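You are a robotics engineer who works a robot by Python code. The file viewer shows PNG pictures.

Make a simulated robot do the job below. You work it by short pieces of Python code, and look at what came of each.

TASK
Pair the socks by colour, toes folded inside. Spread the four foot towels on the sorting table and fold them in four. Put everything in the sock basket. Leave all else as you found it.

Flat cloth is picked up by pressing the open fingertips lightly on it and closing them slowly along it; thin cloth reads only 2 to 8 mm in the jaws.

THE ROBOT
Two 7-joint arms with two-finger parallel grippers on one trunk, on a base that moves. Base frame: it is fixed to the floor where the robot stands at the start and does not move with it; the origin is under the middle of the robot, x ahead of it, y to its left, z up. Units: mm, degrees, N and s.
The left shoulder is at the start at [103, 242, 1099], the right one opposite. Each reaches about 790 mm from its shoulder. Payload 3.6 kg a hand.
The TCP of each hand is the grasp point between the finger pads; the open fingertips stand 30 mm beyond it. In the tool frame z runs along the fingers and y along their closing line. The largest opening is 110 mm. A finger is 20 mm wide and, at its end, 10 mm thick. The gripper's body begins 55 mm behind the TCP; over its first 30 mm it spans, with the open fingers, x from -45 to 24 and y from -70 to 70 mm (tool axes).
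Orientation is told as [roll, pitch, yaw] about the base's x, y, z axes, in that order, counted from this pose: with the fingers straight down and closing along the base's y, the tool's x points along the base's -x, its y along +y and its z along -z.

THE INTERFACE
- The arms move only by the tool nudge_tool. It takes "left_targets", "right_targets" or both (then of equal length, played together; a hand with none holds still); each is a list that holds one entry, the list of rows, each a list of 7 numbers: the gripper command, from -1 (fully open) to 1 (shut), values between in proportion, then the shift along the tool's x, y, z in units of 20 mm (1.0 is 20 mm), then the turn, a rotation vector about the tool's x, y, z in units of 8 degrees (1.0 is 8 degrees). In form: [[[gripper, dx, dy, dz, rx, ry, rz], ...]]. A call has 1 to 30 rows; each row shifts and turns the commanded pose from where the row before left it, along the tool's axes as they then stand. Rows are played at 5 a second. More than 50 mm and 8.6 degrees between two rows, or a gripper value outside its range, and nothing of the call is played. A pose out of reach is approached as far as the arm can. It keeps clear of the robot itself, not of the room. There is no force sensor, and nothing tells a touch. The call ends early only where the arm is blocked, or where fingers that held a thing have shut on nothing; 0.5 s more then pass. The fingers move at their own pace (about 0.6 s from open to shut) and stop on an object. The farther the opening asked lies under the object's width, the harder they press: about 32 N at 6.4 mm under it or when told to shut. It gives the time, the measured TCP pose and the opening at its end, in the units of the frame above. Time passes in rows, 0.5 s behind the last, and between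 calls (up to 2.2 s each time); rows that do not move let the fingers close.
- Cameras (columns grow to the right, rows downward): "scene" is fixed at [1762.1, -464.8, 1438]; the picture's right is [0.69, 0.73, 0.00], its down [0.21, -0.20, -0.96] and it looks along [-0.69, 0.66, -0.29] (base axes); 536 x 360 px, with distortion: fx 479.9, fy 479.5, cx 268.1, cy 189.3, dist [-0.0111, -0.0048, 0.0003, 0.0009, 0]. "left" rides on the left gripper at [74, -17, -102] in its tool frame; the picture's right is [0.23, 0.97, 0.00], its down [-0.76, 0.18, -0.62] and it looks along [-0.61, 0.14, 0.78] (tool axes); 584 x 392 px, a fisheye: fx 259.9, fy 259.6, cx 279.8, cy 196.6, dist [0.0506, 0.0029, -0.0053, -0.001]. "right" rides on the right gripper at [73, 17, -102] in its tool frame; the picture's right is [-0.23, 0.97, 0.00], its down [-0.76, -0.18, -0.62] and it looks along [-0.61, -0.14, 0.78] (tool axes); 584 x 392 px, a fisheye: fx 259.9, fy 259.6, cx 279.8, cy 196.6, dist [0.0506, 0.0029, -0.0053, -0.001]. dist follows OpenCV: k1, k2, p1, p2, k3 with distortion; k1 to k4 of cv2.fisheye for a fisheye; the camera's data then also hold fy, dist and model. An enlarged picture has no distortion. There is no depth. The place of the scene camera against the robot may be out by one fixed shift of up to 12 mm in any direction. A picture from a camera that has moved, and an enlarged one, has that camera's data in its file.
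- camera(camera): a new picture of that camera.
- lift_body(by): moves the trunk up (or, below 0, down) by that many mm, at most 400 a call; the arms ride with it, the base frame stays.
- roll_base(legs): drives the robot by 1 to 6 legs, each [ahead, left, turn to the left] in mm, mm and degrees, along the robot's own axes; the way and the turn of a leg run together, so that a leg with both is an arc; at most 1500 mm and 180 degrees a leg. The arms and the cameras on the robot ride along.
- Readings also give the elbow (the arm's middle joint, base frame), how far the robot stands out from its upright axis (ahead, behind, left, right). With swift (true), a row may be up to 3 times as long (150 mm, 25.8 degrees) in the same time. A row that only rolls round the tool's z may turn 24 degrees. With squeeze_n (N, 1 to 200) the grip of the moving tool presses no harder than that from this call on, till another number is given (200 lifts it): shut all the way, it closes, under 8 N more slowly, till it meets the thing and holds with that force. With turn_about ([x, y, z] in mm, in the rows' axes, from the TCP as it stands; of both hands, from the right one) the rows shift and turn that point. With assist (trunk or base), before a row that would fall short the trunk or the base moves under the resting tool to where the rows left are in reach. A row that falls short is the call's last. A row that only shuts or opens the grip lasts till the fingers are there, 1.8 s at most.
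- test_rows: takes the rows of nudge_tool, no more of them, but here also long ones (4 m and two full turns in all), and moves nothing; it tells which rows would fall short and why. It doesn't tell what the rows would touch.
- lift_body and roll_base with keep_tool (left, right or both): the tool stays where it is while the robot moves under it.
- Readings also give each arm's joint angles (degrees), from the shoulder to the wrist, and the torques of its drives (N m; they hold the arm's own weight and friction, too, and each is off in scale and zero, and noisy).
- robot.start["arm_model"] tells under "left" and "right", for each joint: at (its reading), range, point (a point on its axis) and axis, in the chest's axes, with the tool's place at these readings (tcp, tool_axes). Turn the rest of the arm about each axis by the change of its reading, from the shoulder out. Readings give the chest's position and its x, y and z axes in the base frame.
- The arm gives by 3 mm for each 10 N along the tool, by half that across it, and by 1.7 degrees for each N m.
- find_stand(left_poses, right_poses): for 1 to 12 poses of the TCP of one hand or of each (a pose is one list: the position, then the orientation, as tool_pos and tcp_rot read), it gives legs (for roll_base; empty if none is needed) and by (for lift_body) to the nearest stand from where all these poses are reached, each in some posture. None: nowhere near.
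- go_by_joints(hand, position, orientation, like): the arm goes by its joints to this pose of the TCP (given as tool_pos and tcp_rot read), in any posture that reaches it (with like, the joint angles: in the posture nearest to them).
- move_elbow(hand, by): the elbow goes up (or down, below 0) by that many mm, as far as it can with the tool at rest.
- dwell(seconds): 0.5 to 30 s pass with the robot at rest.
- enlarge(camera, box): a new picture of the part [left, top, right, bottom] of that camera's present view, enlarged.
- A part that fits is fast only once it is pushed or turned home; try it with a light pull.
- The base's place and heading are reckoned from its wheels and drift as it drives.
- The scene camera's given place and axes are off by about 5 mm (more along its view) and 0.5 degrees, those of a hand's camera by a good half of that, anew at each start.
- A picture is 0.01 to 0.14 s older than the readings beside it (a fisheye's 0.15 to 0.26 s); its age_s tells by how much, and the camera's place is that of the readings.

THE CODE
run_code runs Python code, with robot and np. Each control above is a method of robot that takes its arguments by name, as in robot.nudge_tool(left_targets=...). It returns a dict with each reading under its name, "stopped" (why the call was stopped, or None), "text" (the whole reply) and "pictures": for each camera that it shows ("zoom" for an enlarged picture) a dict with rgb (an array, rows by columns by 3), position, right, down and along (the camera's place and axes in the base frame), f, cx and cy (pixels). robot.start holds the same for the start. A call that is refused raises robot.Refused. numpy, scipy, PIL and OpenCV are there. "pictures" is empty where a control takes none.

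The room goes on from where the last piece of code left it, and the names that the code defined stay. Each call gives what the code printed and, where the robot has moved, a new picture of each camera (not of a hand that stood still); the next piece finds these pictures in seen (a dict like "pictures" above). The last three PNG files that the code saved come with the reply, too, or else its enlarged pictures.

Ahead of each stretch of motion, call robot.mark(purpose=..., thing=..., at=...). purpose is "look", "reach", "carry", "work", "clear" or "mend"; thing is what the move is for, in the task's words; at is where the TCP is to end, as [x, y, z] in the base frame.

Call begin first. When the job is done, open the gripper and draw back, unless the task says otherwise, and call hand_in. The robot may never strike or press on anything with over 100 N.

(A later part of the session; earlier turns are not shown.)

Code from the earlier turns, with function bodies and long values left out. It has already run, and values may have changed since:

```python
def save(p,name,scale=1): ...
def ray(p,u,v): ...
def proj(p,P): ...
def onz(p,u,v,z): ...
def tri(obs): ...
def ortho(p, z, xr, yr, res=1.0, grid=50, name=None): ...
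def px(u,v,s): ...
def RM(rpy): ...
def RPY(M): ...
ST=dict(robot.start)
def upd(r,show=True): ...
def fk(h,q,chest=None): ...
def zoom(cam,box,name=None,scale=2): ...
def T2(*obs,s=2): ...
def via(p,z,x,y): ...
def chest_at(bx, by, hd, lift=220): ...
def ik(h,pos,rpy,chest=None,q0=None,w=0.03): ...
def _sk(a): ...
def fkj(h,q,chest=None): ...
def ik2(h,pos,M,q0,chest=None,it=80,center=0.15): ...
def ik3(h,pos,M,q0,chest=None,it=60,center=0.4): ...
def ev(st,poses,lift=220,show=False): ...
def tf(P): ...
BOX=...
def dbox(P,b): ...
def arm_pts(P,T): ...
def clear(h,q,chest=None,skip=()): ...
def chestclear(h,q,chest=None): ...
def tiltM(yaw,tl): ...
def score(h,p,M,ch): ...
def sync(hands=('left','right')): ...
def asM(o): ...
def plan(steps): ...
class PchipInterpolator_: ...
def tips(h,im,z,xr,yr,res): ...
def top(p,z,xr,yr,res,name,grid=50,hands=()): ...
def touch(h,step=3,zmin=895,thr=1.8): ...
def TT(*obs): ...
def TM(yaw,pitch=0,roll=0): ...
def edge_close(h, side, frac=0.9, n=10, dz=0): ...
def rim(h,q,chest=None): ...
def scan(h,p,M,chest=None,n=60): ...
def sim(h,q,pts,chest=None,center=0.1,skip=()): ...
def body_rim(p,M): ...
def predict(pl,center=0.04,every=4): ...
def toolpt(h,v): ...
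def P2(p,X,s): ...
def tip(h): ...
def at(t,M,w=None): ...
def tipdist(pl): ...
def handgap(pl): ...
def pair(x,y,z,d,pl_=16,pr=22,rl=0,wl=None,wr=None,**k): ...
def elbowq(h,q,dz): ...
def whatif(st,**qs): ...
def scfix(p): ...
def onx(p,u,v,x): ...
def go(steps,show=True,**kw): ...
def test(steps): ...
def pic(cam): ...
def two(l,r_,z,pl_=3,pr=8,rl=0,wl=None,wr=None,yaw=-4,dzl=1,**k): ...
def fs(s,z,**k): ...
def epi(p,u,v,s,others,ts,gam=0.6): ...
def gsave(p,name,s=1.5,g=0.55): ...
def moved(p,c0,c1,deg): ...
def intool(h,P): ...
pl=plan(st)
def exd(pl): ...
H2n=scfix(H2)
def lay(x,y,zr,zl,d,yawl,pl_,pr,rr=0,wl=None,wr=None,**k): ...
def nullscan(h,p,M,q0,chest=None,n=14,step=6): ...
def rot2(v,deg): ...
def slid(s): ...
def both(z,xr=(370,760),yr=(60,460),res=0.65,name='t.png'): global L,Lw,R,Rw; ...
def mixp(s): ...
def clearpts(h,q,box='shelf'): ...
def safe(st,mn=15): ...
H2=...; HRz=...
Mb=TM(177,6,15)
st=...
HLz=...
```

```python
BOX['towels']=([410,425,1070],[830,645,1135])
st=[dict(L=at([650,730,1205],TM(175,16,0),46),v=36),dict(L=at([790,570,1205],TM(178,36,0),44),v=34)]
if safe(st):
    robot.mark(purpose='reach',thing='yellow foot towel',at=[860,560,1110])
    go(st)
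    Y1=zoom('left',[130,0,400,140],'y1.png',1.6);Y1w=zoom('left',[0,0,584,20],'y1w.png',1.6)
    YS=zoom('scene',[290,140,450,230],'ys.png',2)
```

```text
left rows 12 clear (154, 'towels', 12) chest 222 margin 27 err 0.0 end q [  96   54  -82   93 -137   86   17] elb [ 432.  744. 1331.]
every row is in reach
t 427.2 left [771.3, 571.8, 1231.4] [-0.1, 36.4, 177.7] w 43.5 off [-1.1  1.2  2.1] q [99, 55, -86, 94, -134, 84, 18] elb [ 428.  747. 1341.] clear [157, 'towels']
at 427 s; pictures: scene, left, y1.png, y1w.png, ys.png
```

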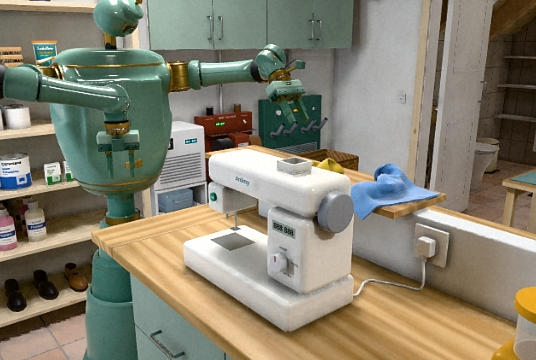

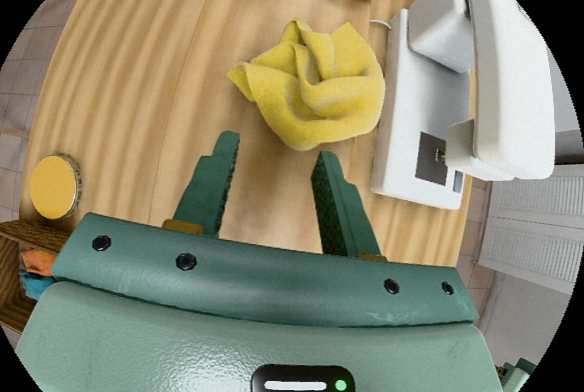

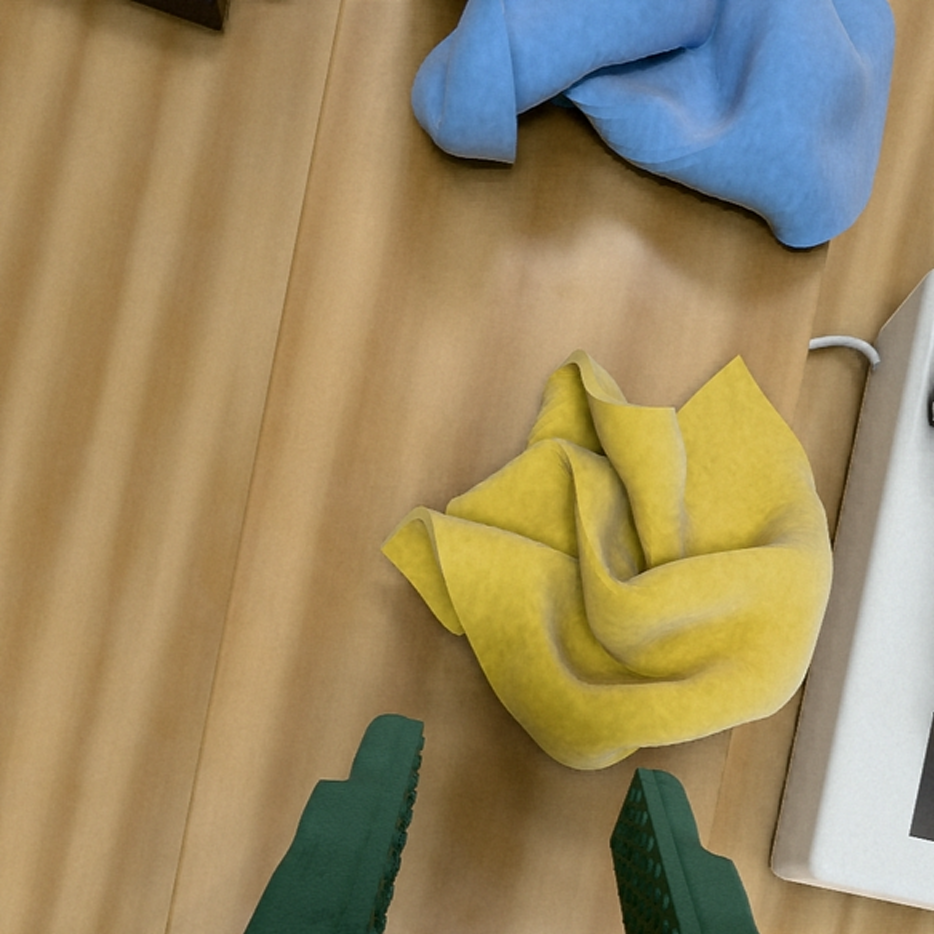

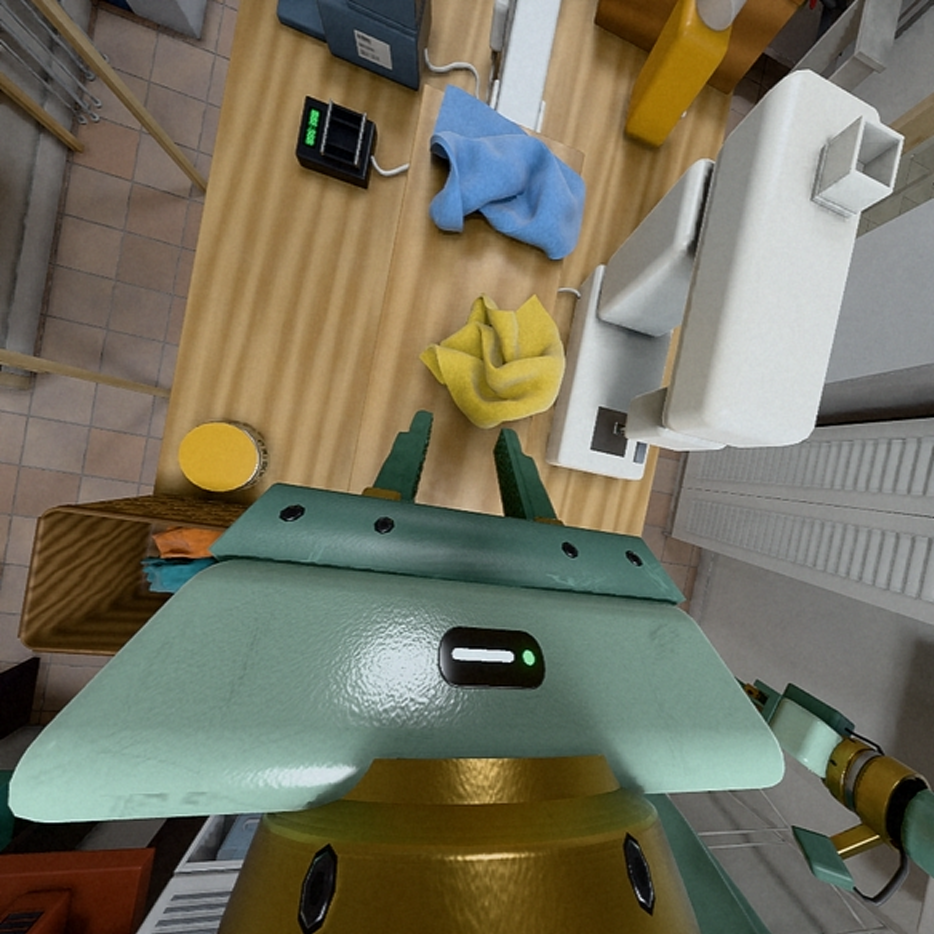

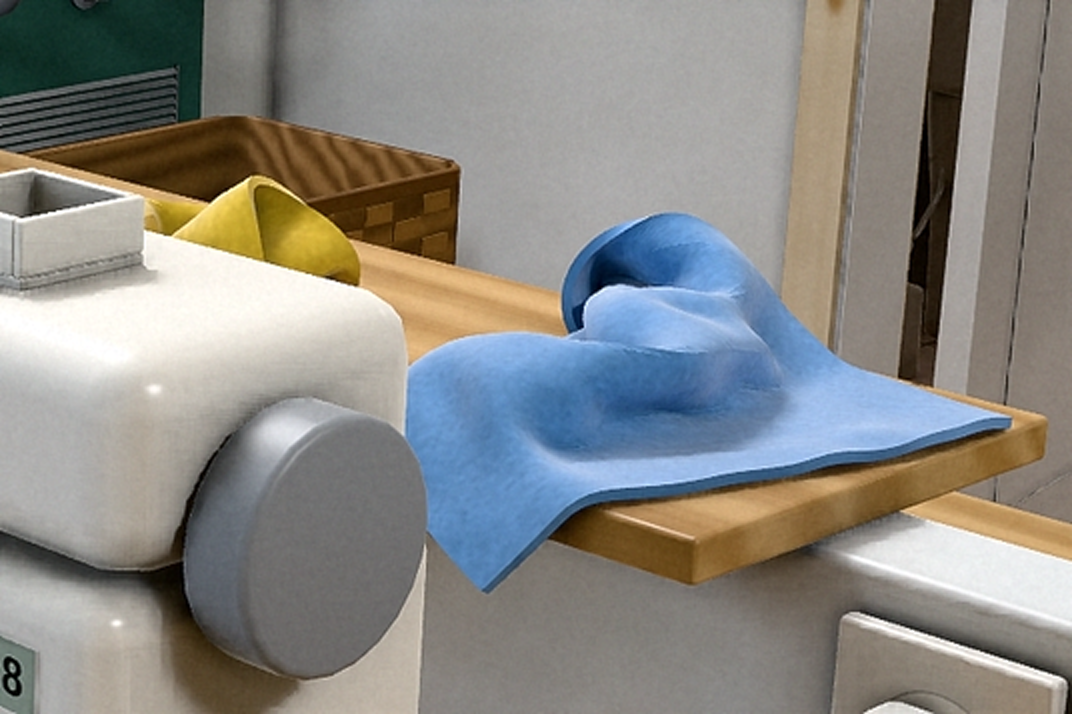

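```python
Y2=zoom('left',[215,10,395,160],'y2.png',1.6)
top(Y2,1070,(790,1030),(430,660),0.26,'t.png',grid=20)
B0=zoom('left',[240,0,400,20]);
Y3=zoom('left',[215,45,275,115],'y3.png',1.3)
```

```text
at 427 s; pictures: y2.png, t.png, y3.png
```

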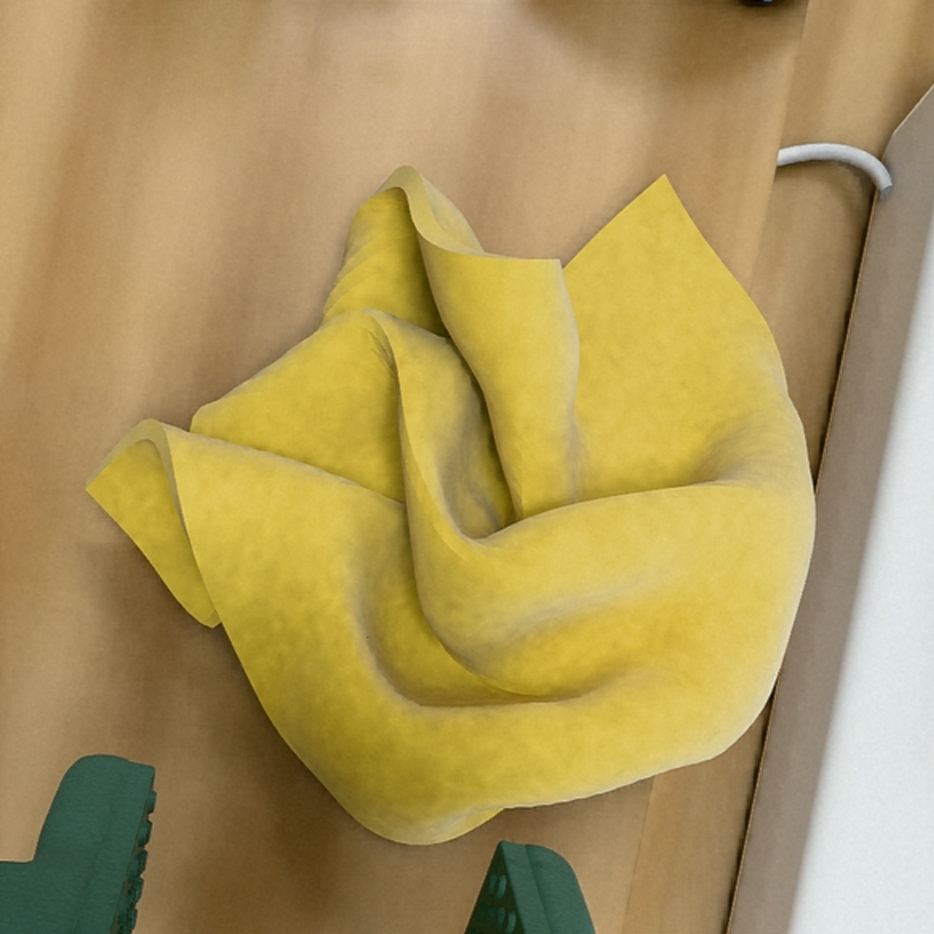

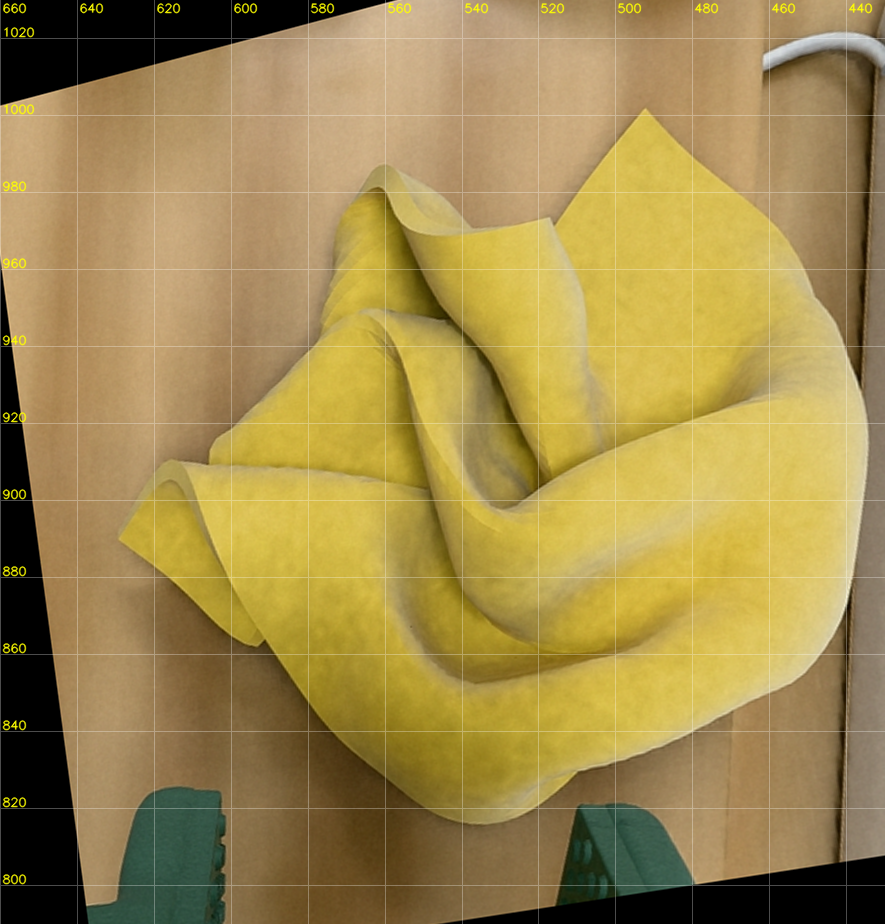

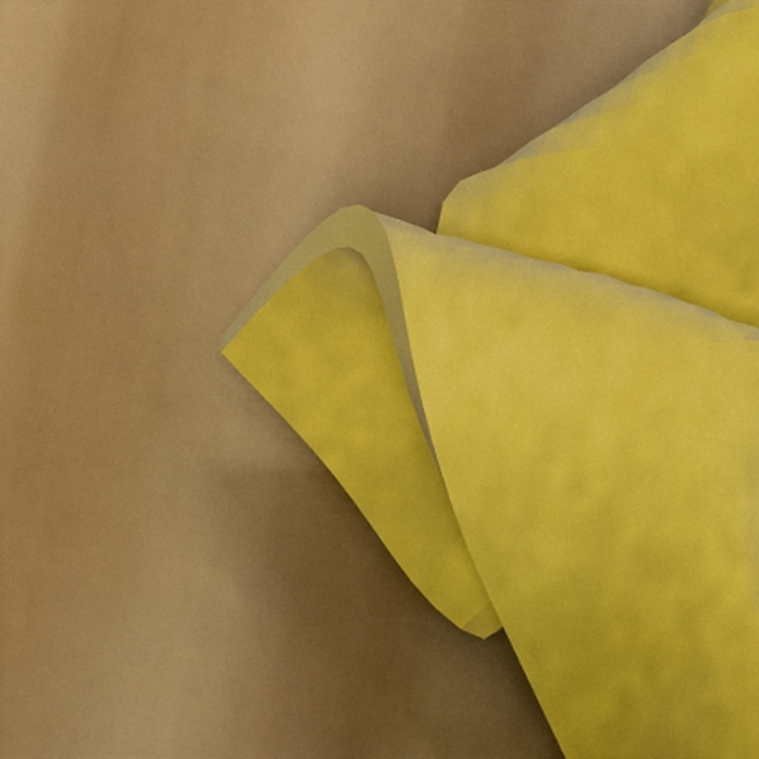

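```python
BOX['towels']=([620,425,1070],[830,645,1135])
st=[dict(L=at([862,530,1130],TM(178,32,0),44),v=30),dict(L=at([872,524,1085],TM(178,30,0),44),v=14)]
st2=[dict(L=at([750,556,1084],TM(178,18,0)),v=24),dict(L=at([625,582,1082],TM(178,8,0)),v=24)]
if safe(st+st2):
    go(st)
    Y3=zoom('left',[130,0,450,260],'y3.png',1.3)
```

```text
left rows 20 clear (73, 'shelf', 8) chest 192 margin 30 err 0.0 end q [  94   65  -94  111 -126   97   18] elb [ 385.  782. 1318.]
every row is in reach
t 429.3 left [856.8, 526.1, 1113.8] [-0.3, 30.5, 177.7] w 43.5 off [-0.2  1.6  2.8] q [87, 33, -86, 60, -131, 72, 12] elb [ 497.  650. 1291.] clear [75, 'shelf']
at 429 s; pictures: scene, left, y3.png
```

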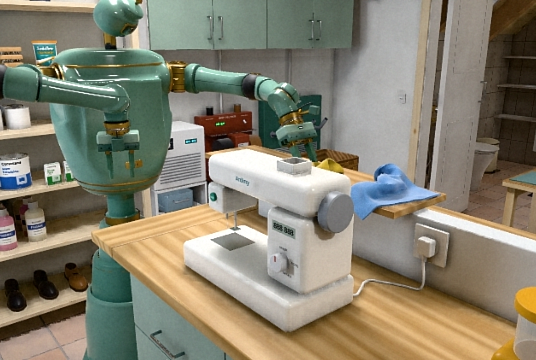

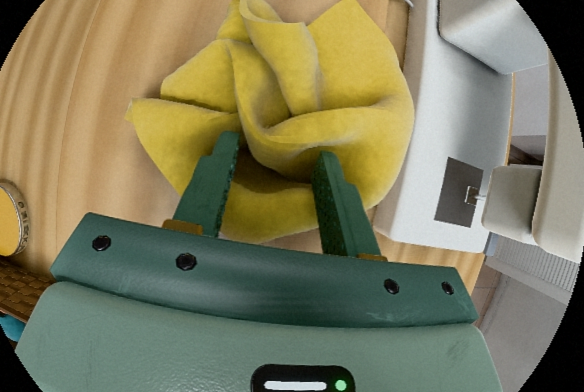

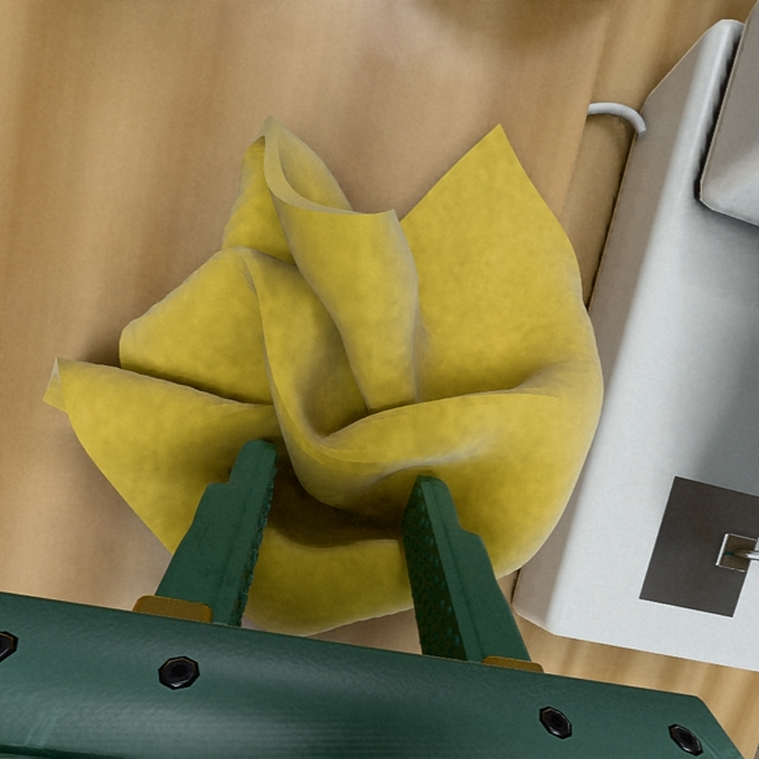

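```python
robot.mark(purpose='work',thing='yellow foot towel',at=[620,582,1108])
go([dict(L=at([868,524,1079],TM(178,29,0)),n=2),dict(L=at([750,556,1078],TM(178,18,0)),v=22),dict(L=at([625,580,1076.5],TM(178,8,0)),v=22)])
Y3=zoom('left',[130,0,450,260],'y3.png',1.3)
```

```text
t 432.7 left [620.1, 582.3, 1107.9] [0.0, 8.7, 178.0] w 43.5 off [-0.7  2.2  1.7] q [91, 66, -92, 112, -128, 97, 19] elb [ 382.  784. 1312.] clear [84, 'shelf']
at 433 s; pictures: scene, left, y3.png
```

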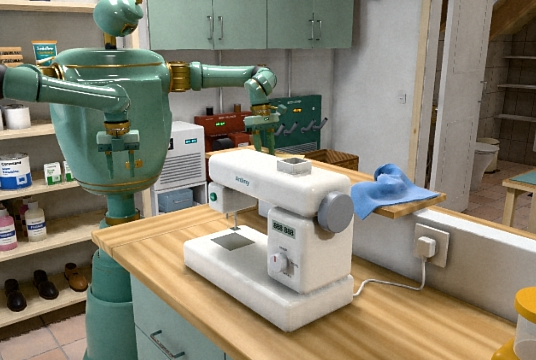

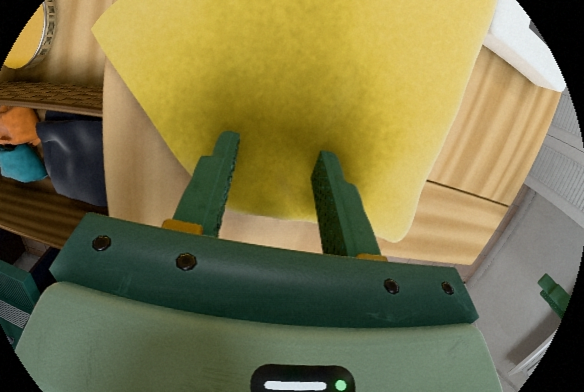

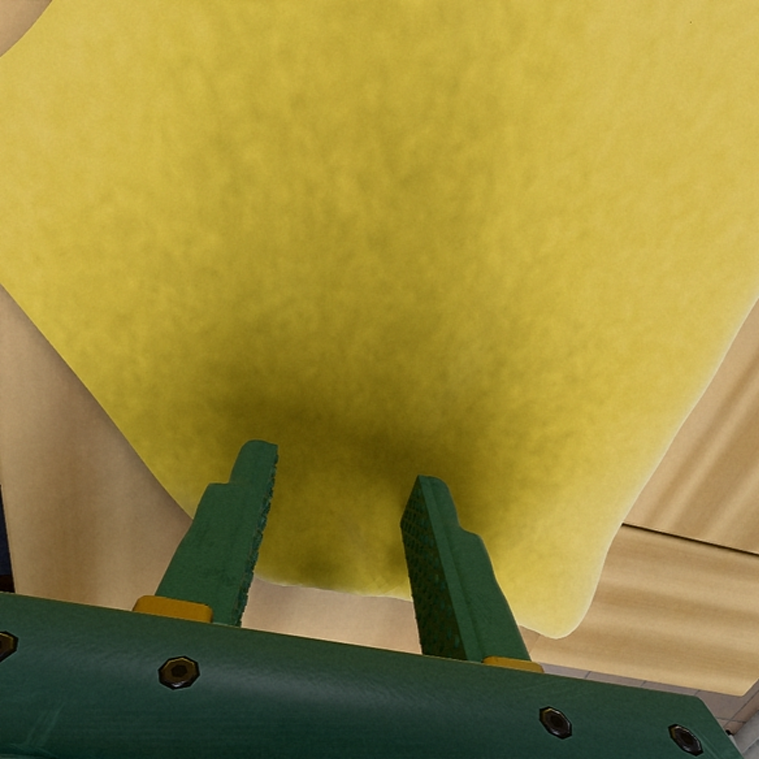

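```python
Yw=zoom('left',[0,0,584,20],'yw.png',1.6)
top(Yw,1072,(480,900),(400,740),0.45,'t.png',hands=('left',))
Rw=zoom('right',[480,0,584,200],'rw.png',1.5)
```

```text
at 433 s; pictures: yw.png, t.png, rw.png
```

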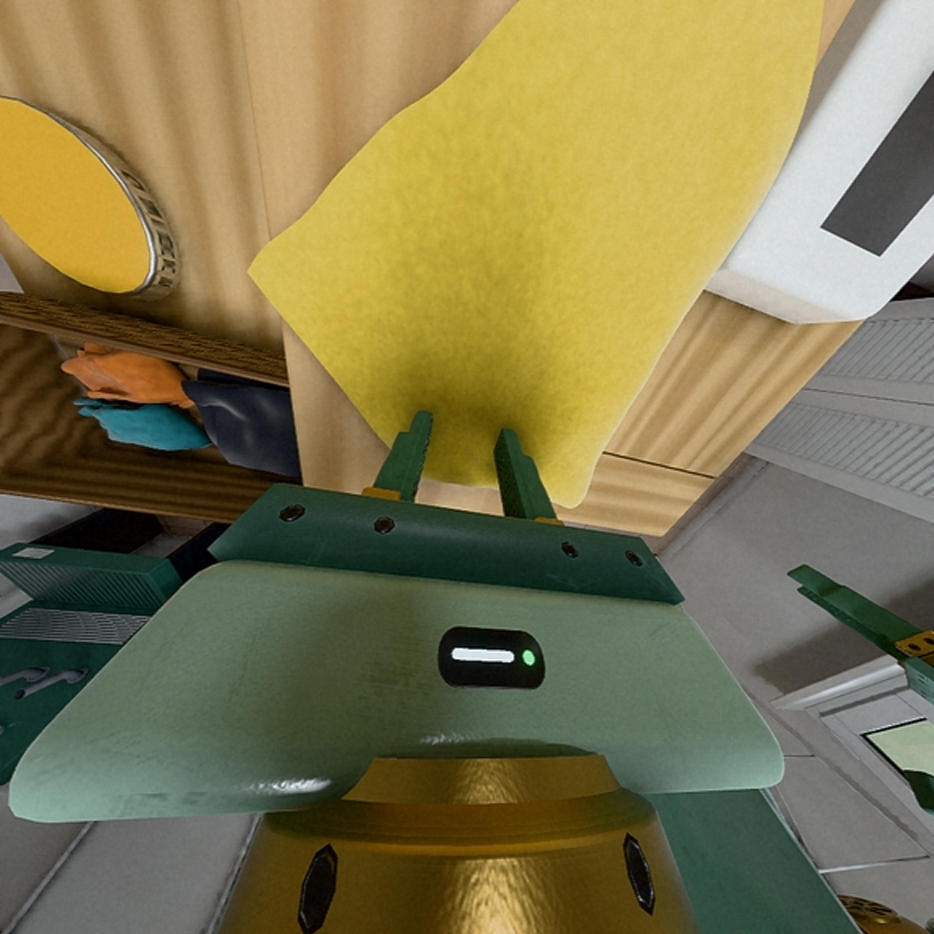

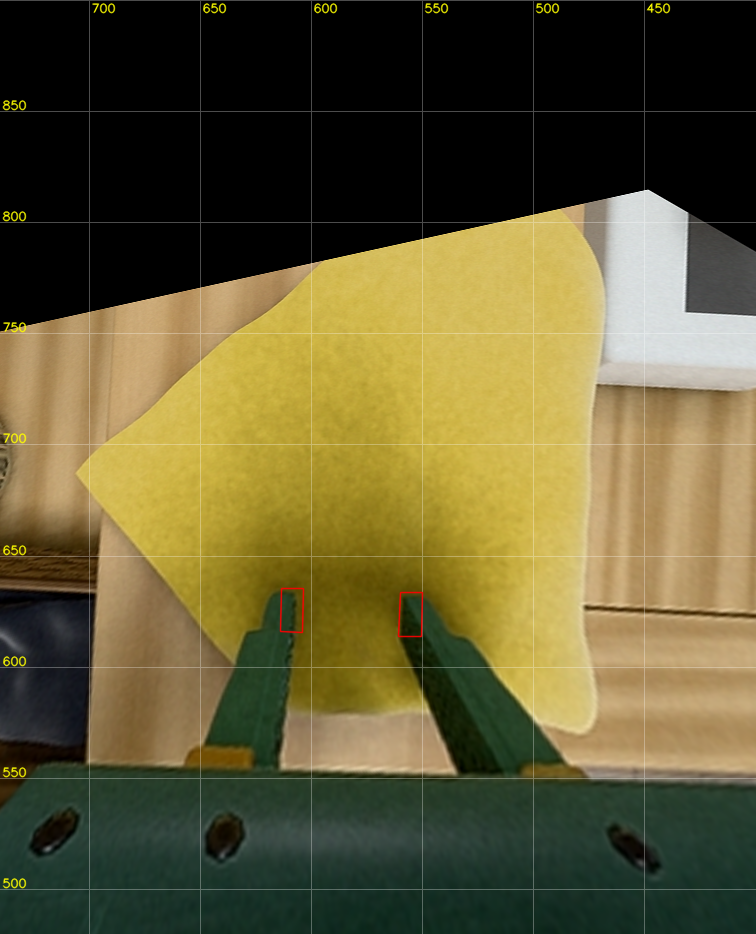

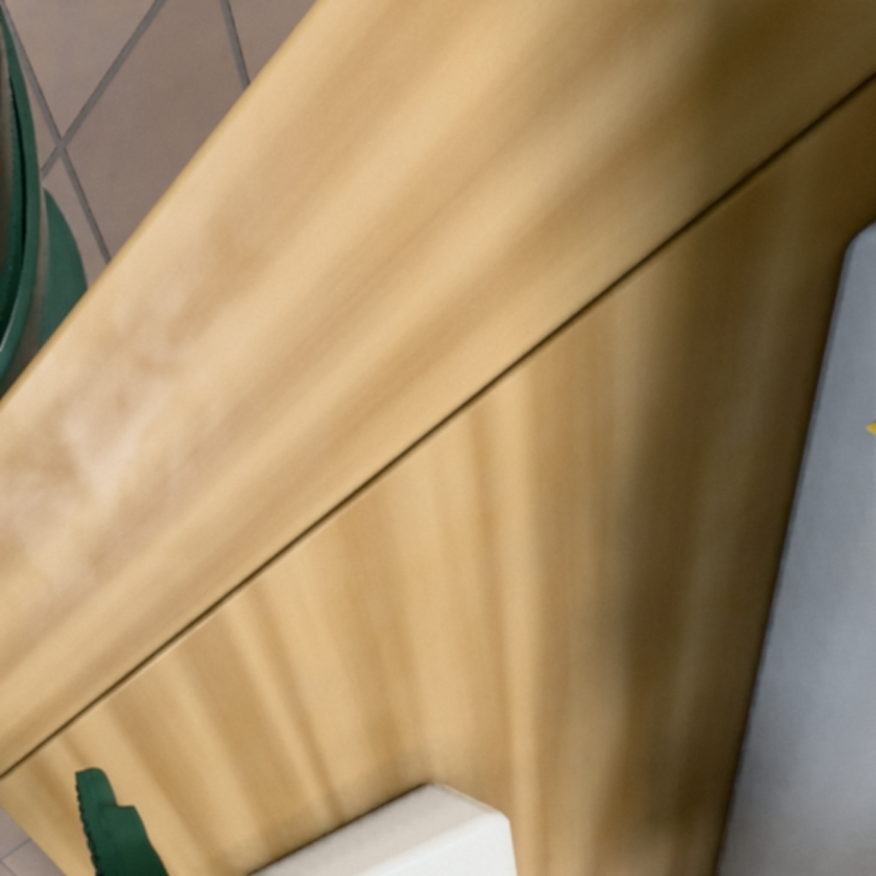

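```python
My=TM(175,0,1)
st=[dict(L=at([635,600,1108],TM(177,6,0),43),v=18),dict(L=at([680,683,1100],My,42),v=26),dict(L=at([686.5,693,1080],My,42),v=12),dict(L=at([686.5,693,1066],My,42),v=8)]
if safe(st):
    robot.mark(purpose='reach',thing='corner of the yellow foot towel',at=[686,694,1098])
    go(st)
    Y3=zoom('left',[170,40,400,230],'y3.png',1.3)
    top(Y3,1070,(640,740),(640,750),0.16,'t.png',grid=20,hands=('left',))
```

```text
left rows 11 clear (74, 'shelf', 11) chest 229 margin 33 err 0.0 end q [  93   60  -96   77 -119  101  -17] elb [ 407.  766. 1314.]
every row is in reach
t 435.3 left [686.8, 695.0, 1100.1] [0.8, 0.5, 174.8] w 43.5 off [0.3 1.5 4.1] q [94, 61, -96, 77, -119, 101, -17] elb [ 406.  767. 1318.] clear [79, 'shelf']
at 435 s; pictures: scene, left, y3.png, t.png
```

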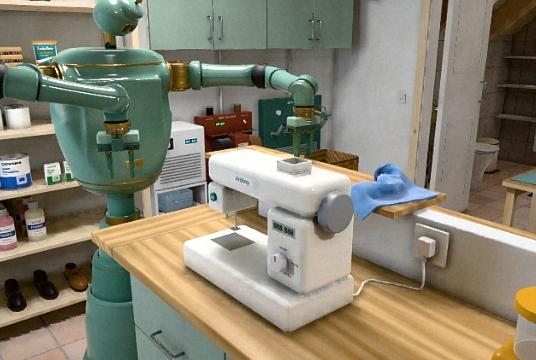

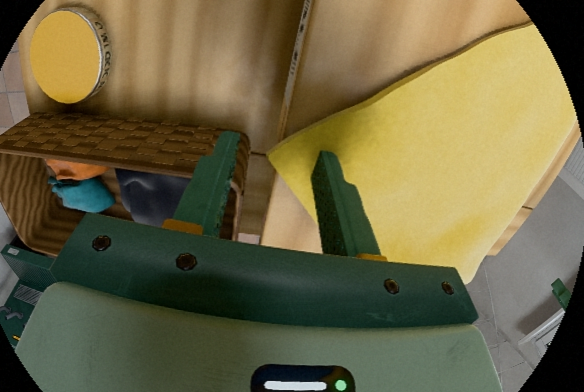

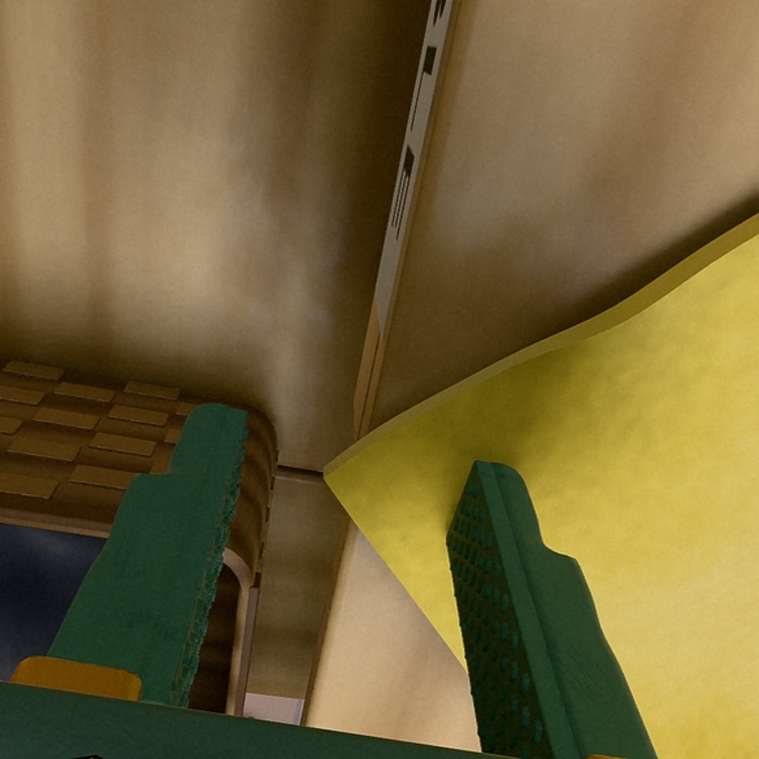

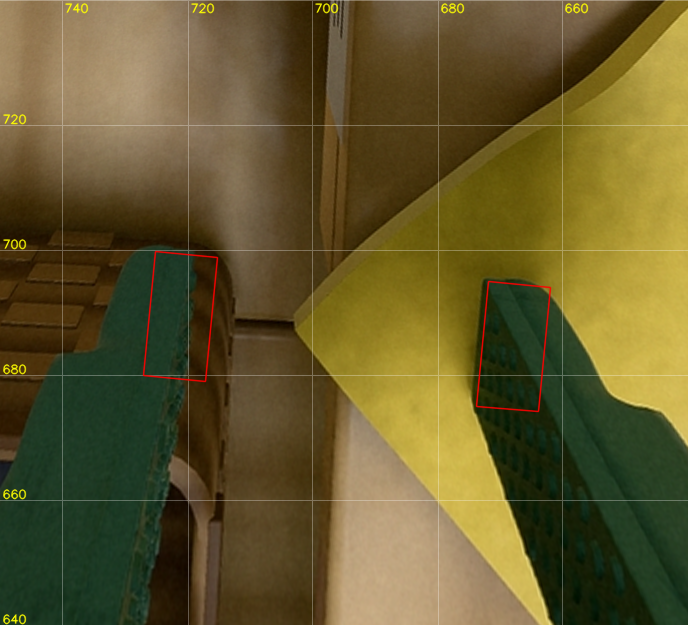

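```python
go([dict(L=edge_close('left',-1),n=9),dict(L=(None,None,0),n=1)])
Y3=zoom('left',[200,70,380,230],'y3.png',1.3)
```

```text
t 437.7 left [685.2, 676.8, 1100.2] [0.4, 0.4, 174.7] w 2.8 off [0.3 2.1 4.2] q [94, 60, -96, 80, -120, 101, -13] elb [ 409.  764. 1318.] clear [79, 'shelf']
at 438 s; pictures: scene, left, y3.png
```

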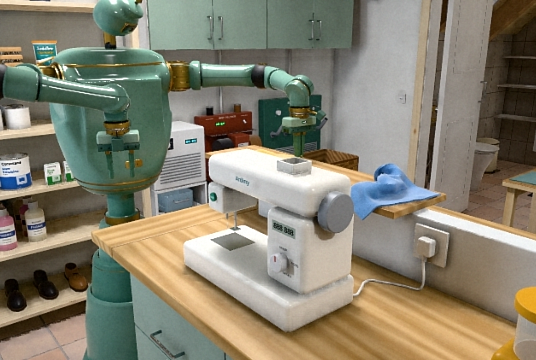

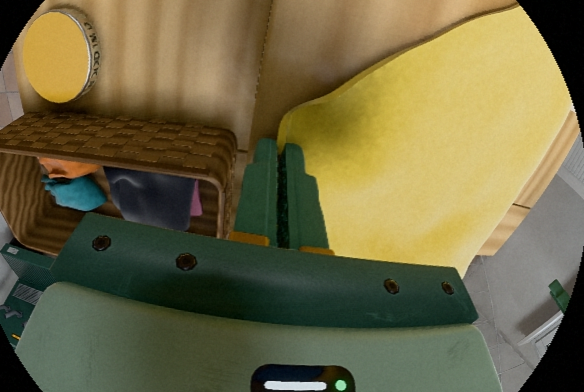

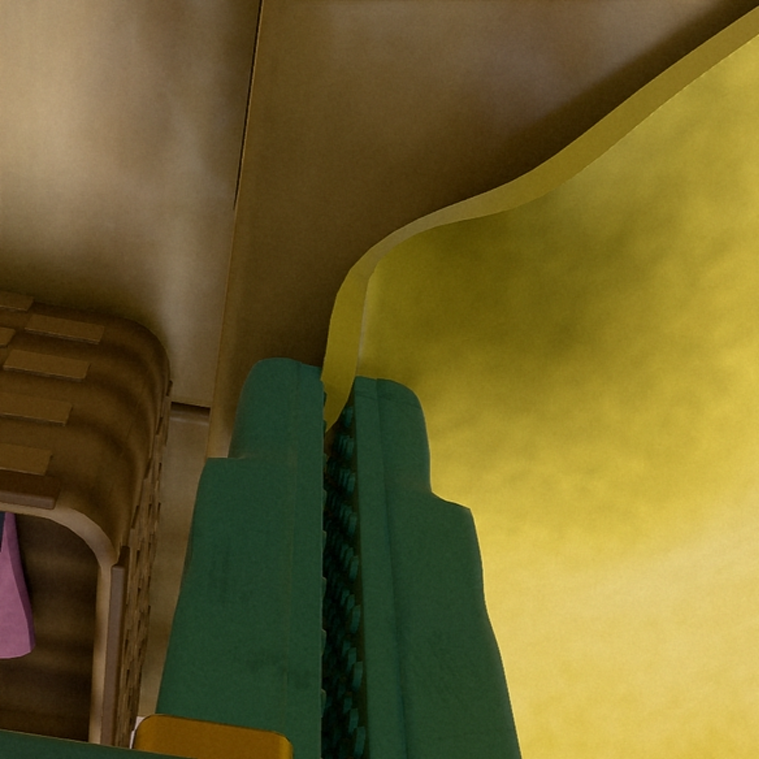

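```python
st=[dict(L=at([682,635,1160],TM(168,0,0)),R=at([497,120,1062],TM(-45,8,0),44),v=28),
    dict(L=at([655,520,1330],TM(145,0,0)),R=at([490,100,1062],TM(-80,26,0),44),v=36),
    dict(L=at([605,350,1325],TM(115,0,0)),R=at([488,95,1062],TM(-108,48,0),44),v=34),
    dict(L=at([590,280,1240],TM(100,0,0)),R=at([488,100,1060],TM(-116,55,0),44),v=22)]
if safe(st):
    robot.mark(purpose='carry',thing='yellow foot towel',at=[590,280,1270])
    go(st)
```

```text
left rows 22 clear (74, 'shelf', 0) chest 142 margin 29 err 0.0 end q [ 112   15  -89   89 -112  118  -41] elb [ 507.  554. 1420.]
right rows 22 clear (207, 'table', 22) chest 93 margin 8 err 0.0 end q [ 66  82 -93 136 -99  22 -31] elb [ 233. -270. 1284.]
every row is in reach
t 443.2 left [588.3, 280.6, 1270.3] [-0.5, -0.4, 99.8] w 2.5 off [-1.7  0.6  0.3] q [112, 15, -88, 90, -113, 119, -41] elb [ 507.  555. 1420.] clear [219, 'head']
t 443.2 right [478.9, 79.1, 1078.5] [-0.3, 54.9, -116.1] w 45.5 off [1.7 1.2 1.3] q [66, 81, -92, 136, -100, 23, -31] elb [ 235. -270. 1283.] clear [209, 'table']
at 443 s; pictures: scene, right, left
```

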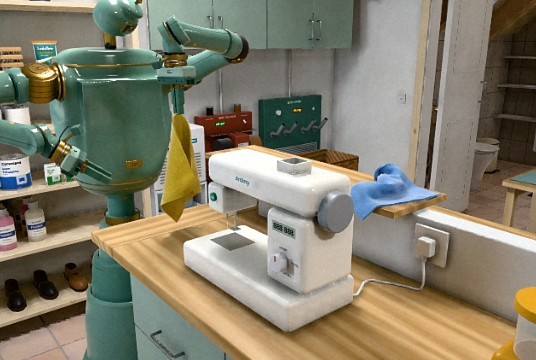

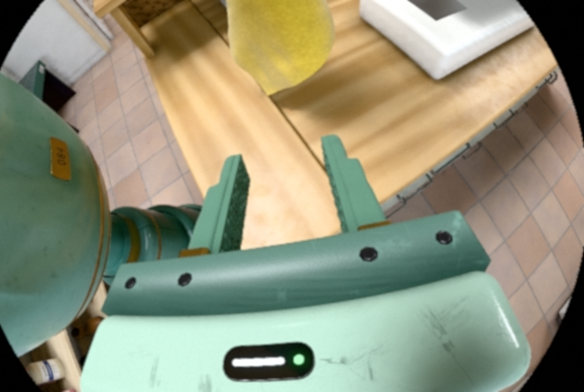

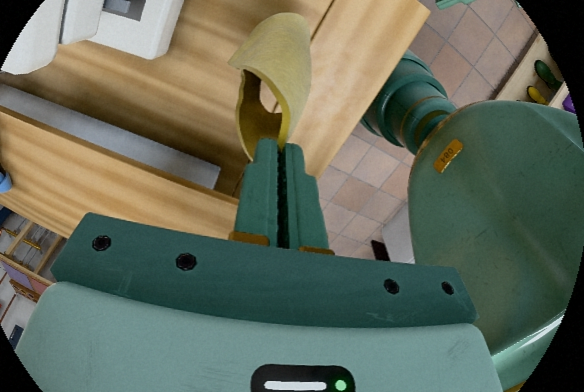

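```python
def three(sb=[130,95,220,215],rb=[150,0,420,120],lb=[180,0,400,160]):
    global H2,H2n,HRz,HLz
    H2=zoom('scene',sb);H2n=scfix(H2);gsave(H2,'h2.png',2,1)
    HRz=zoom('right',rb);gsave(HRz,'hr.png',1.5,1.1)
    HLz=zoom('left',lb);gsave(HLz,'hl.png',1.5,1.1)
three()
```

```text
at 446 s; pictures: h2.png, hr.png, hl.png
```

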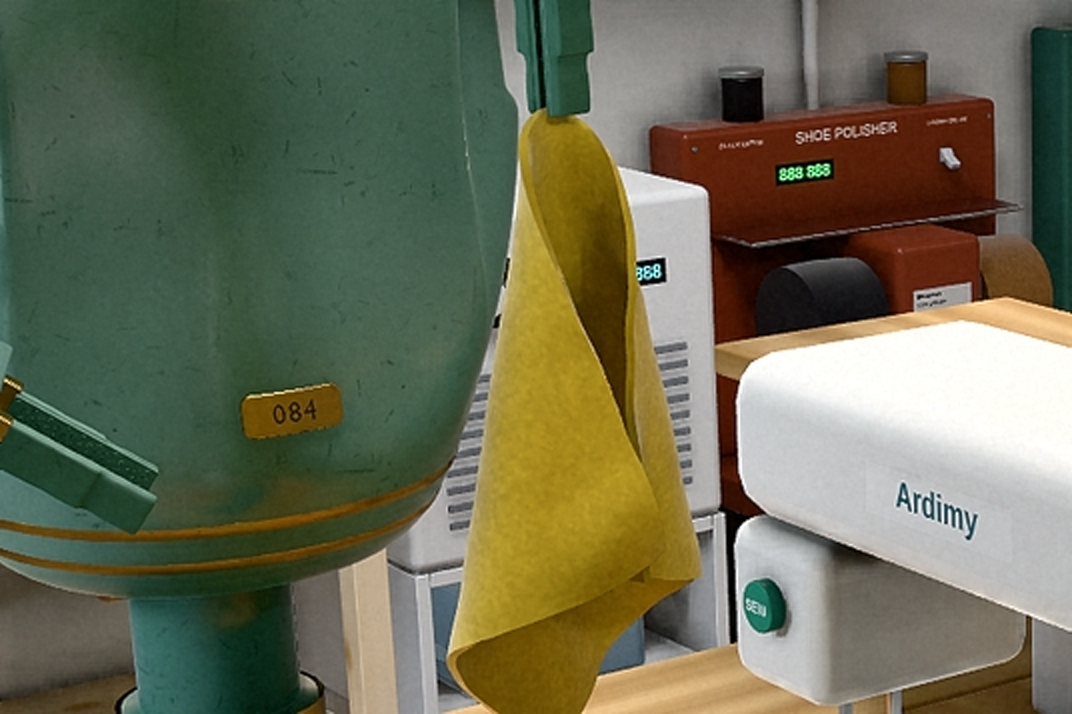

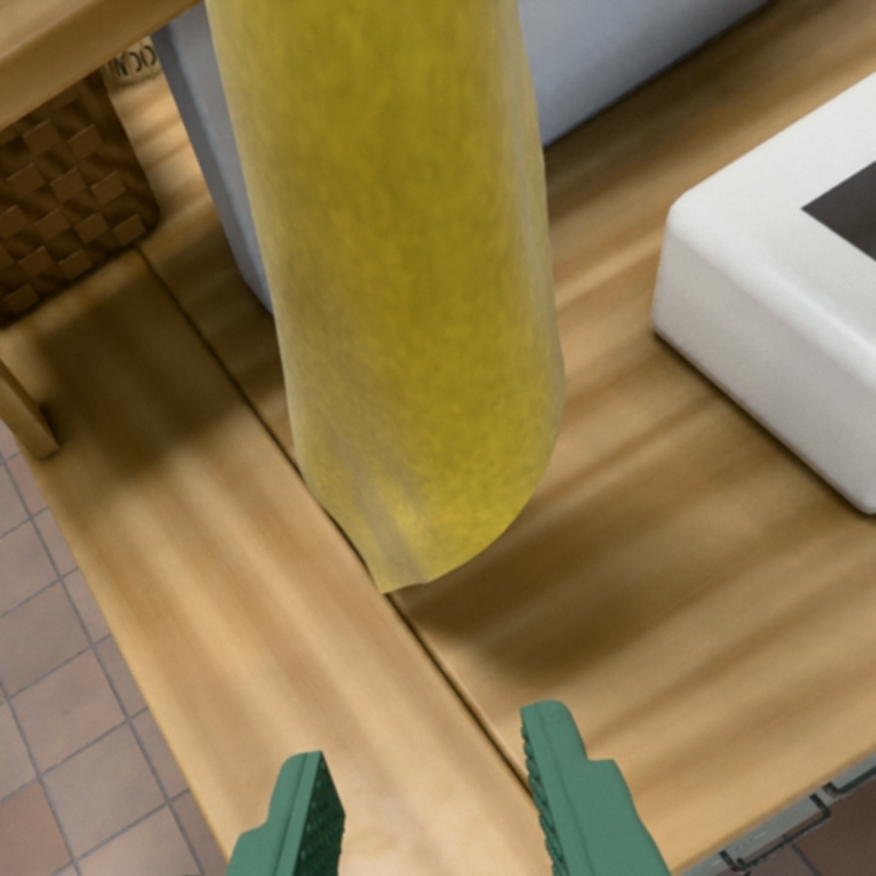

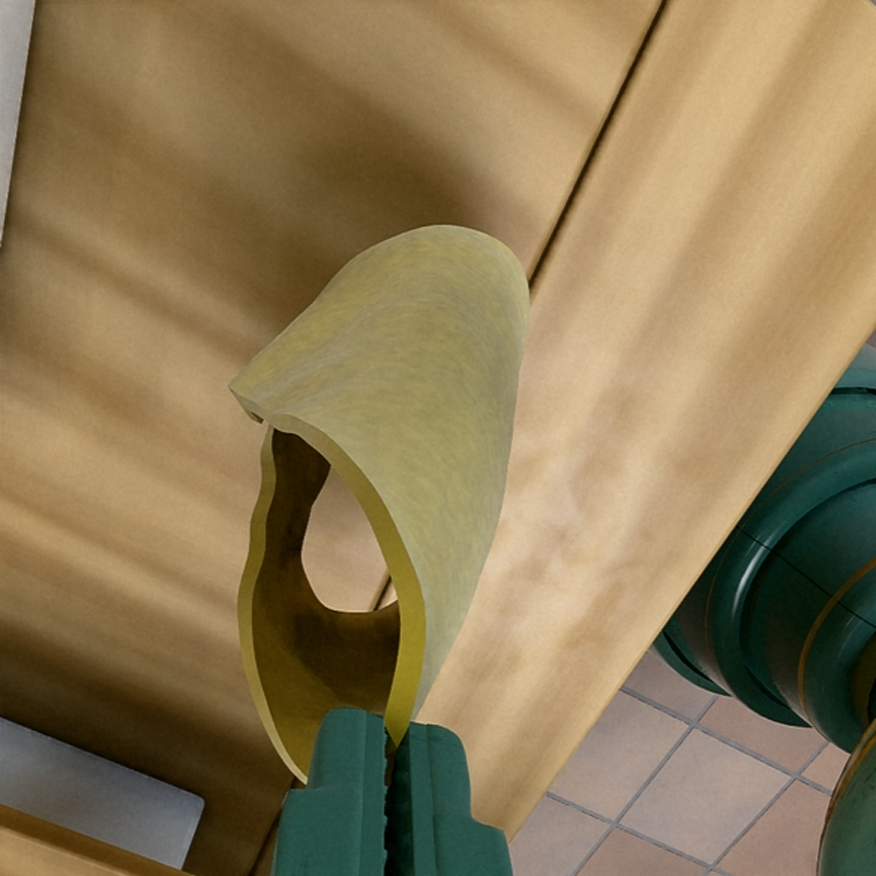

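```python
print('F',TT((H2n,665,545,2),(HLz,230,388,1.5)))
print('F?',TT((H2n,660,510,2),(HLz,240,400,1.5)))
print('N',TT((H2n,633,582,2),(HLz,275,425,1.5)))
print('low',TT((H2n,570,730,2),(HRz,385-12,592-10,1.5)))
for u,v in [(230,388),(320,295),(350,265),(440,225),(528,290)]: print((u,v),[onz(HLz,*px(u,v,1.5),z).round() for z in (1020,990)])
H3=zoom('scene',[175,160,215,205]);gsave(H3,'h3.png',2,1)
HL3=zoom('left',[220,45,275,105]);gsave(HL3,'hl3.png',1.3,1)
q0=np.array(ST['left_joint angles'])
for hp in [(565,270,1235),(530,270,1225)]:
  for dz in (0,60):
    q=elbowq('left',q0,dz) if dz else q0
    for yw in (60,20,-10,-35,-50):
        M=TM(yw,0,0);q,e,mg,P=ik3('left',at(hp,M)[0],M,q,center=0.02)
    print(hp,dz,q.round(),round(e,1),P[3].round())
```

```text
F (array([ 660.1,  276.4, 1036.8]), [5.9, 5.9])
F? (array([ 654.8,  276.6, 1052.8]), [7.2, 7.2])
N (array([ 639.6,  279.2, 1014.8]), [1.2, 1.2])
low (array([545.1, 292.4, 903.6]), [5.8, 5.8])
(230, 388) [array([ 659.,  274., 1020.]), array([663., 280., 990.])]
(320, 295) [array([ 638.,  235., 1020.]), array([639., 237., 990.])]
(350, 265) [array([ 631.,  223., 1020.]), array([632., 224., 990.])]
(440, 225) [array([ 607.,  201., 1020.]), array([606., 201., 990.])]
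(528, 290) [array([ 571.,  205., 1020.]), array([567., 205., 990.])]
(565, 270, 1235) 0 [ 127.   15. -105.   99.  -89.   93. -172.] 23.8 [ 491.  562. 1456.]
(565, 270, 1235) 60 [ 131.   14. -111.   98.  -83.   88. -172.] 28.9 [ 481.  564. 1474.]
(530, 270, 1225) 0 [ 122.   15.  -99.  103.  -95.  100. -172.] 6.6 [ 472.  554. 1491.]
(530, 270, 1225) 60 [ 122.   15.  -99.  103.  -95.  100. -172.] 6.6 [ 472.  554. 1491.]
at 448 s; pictures: h3.png, hl3.png
```

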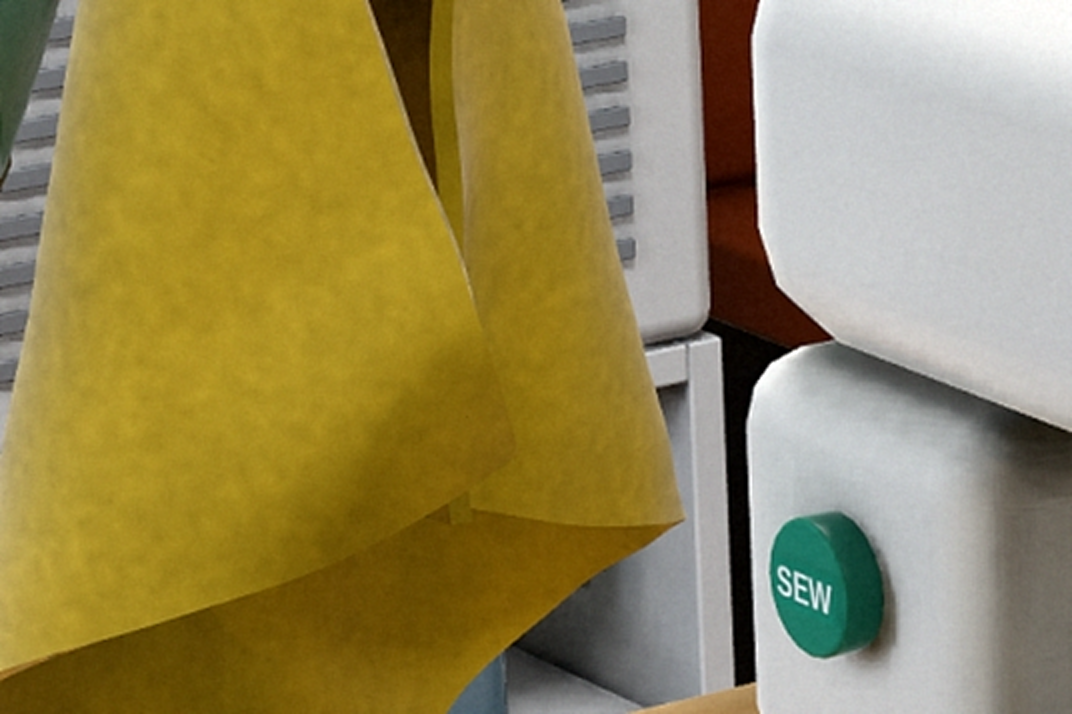

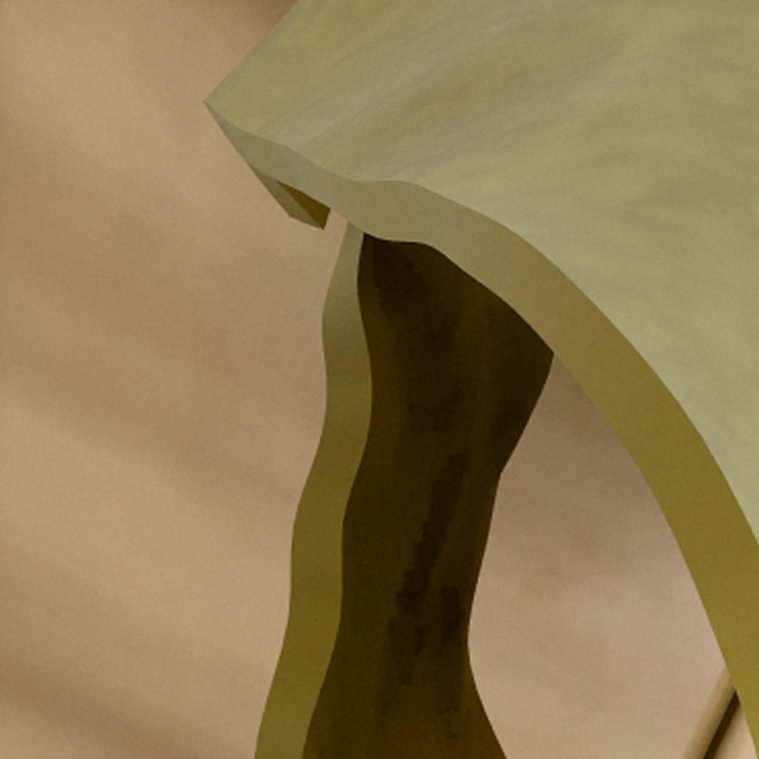

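```python
st=[dict(L=at([565,272,1238],TM(35,0,0)),R=at([490,110,1070],TM(-106,55,0),40),va=8),dict(L=at([548,268,1236],TM(-27,0,0)),R=at([497,150,1090],TM(-95,55,0),38),va=8)]
if safe(st):
    robot.mark(purpose='reach',thing='second corner of the yellow foot towel',at=[505,200,1065])
    go(st)
```

```text
left rows 17 clear (216, 'head', 0) chest 98 margin 15 err 0.0 end q [ 118   14  -94   97 -101  109 -157] elb [ 497.  553. 1445.]
right rows 17 clear (207, 'table', 0) chest 132 margin 8 err 0.0 end q [ 71  69 -87 127 -77  43 -63] elb [ 301. -250. 1268.]
every row is in reach
t 451.6 left [546.3, 268.9, 1265.1] [0.3, -0.2, -26.9] w 2.3 off [-1.7  0.9 -0.9] q [118, 14, -94, 98, -101, 109, -156] elb [ 497.  554. 1446.] clear [252, 'shelf']
t 451.6 right [495.9, 127.1, 1108.9] [-0.7, 55.0, -95.7] w 39.6 off [1.  1.6 1.7] q [74, 68, -89, 127, -76, 43, -62] elb [ 303. -249. 1271.] clear [236, 'table']
at 452 s; pictures: scene, right, left
```

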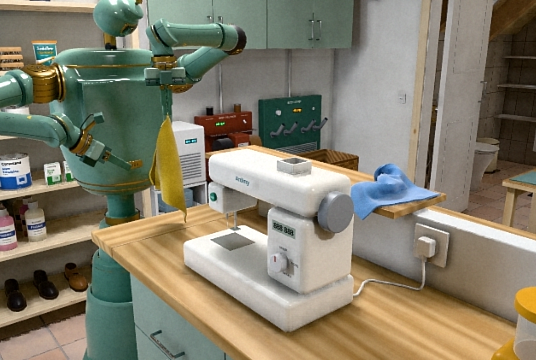

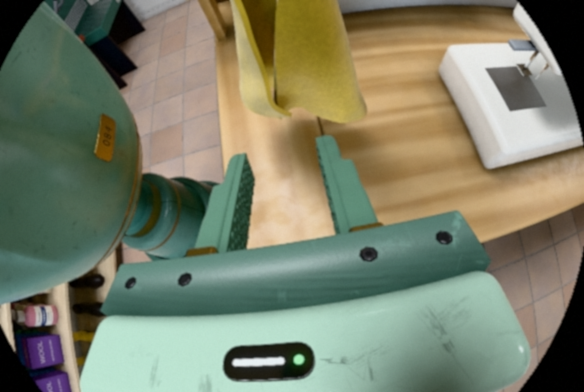

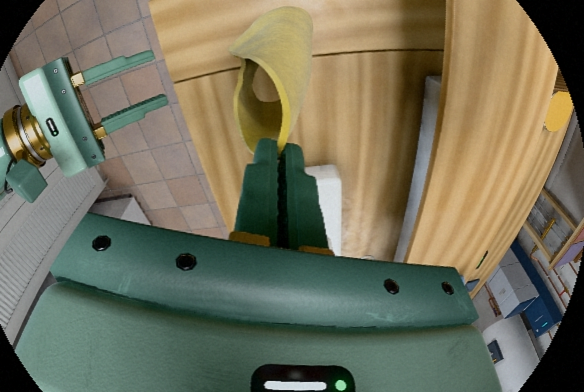

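```python
three(sb=[115,95,205,215],rb=[190,20,410,220],lb=[170,0,390,160])
```

```text
at 454 s; pictures: h2.png, hr.png, hl.png
```

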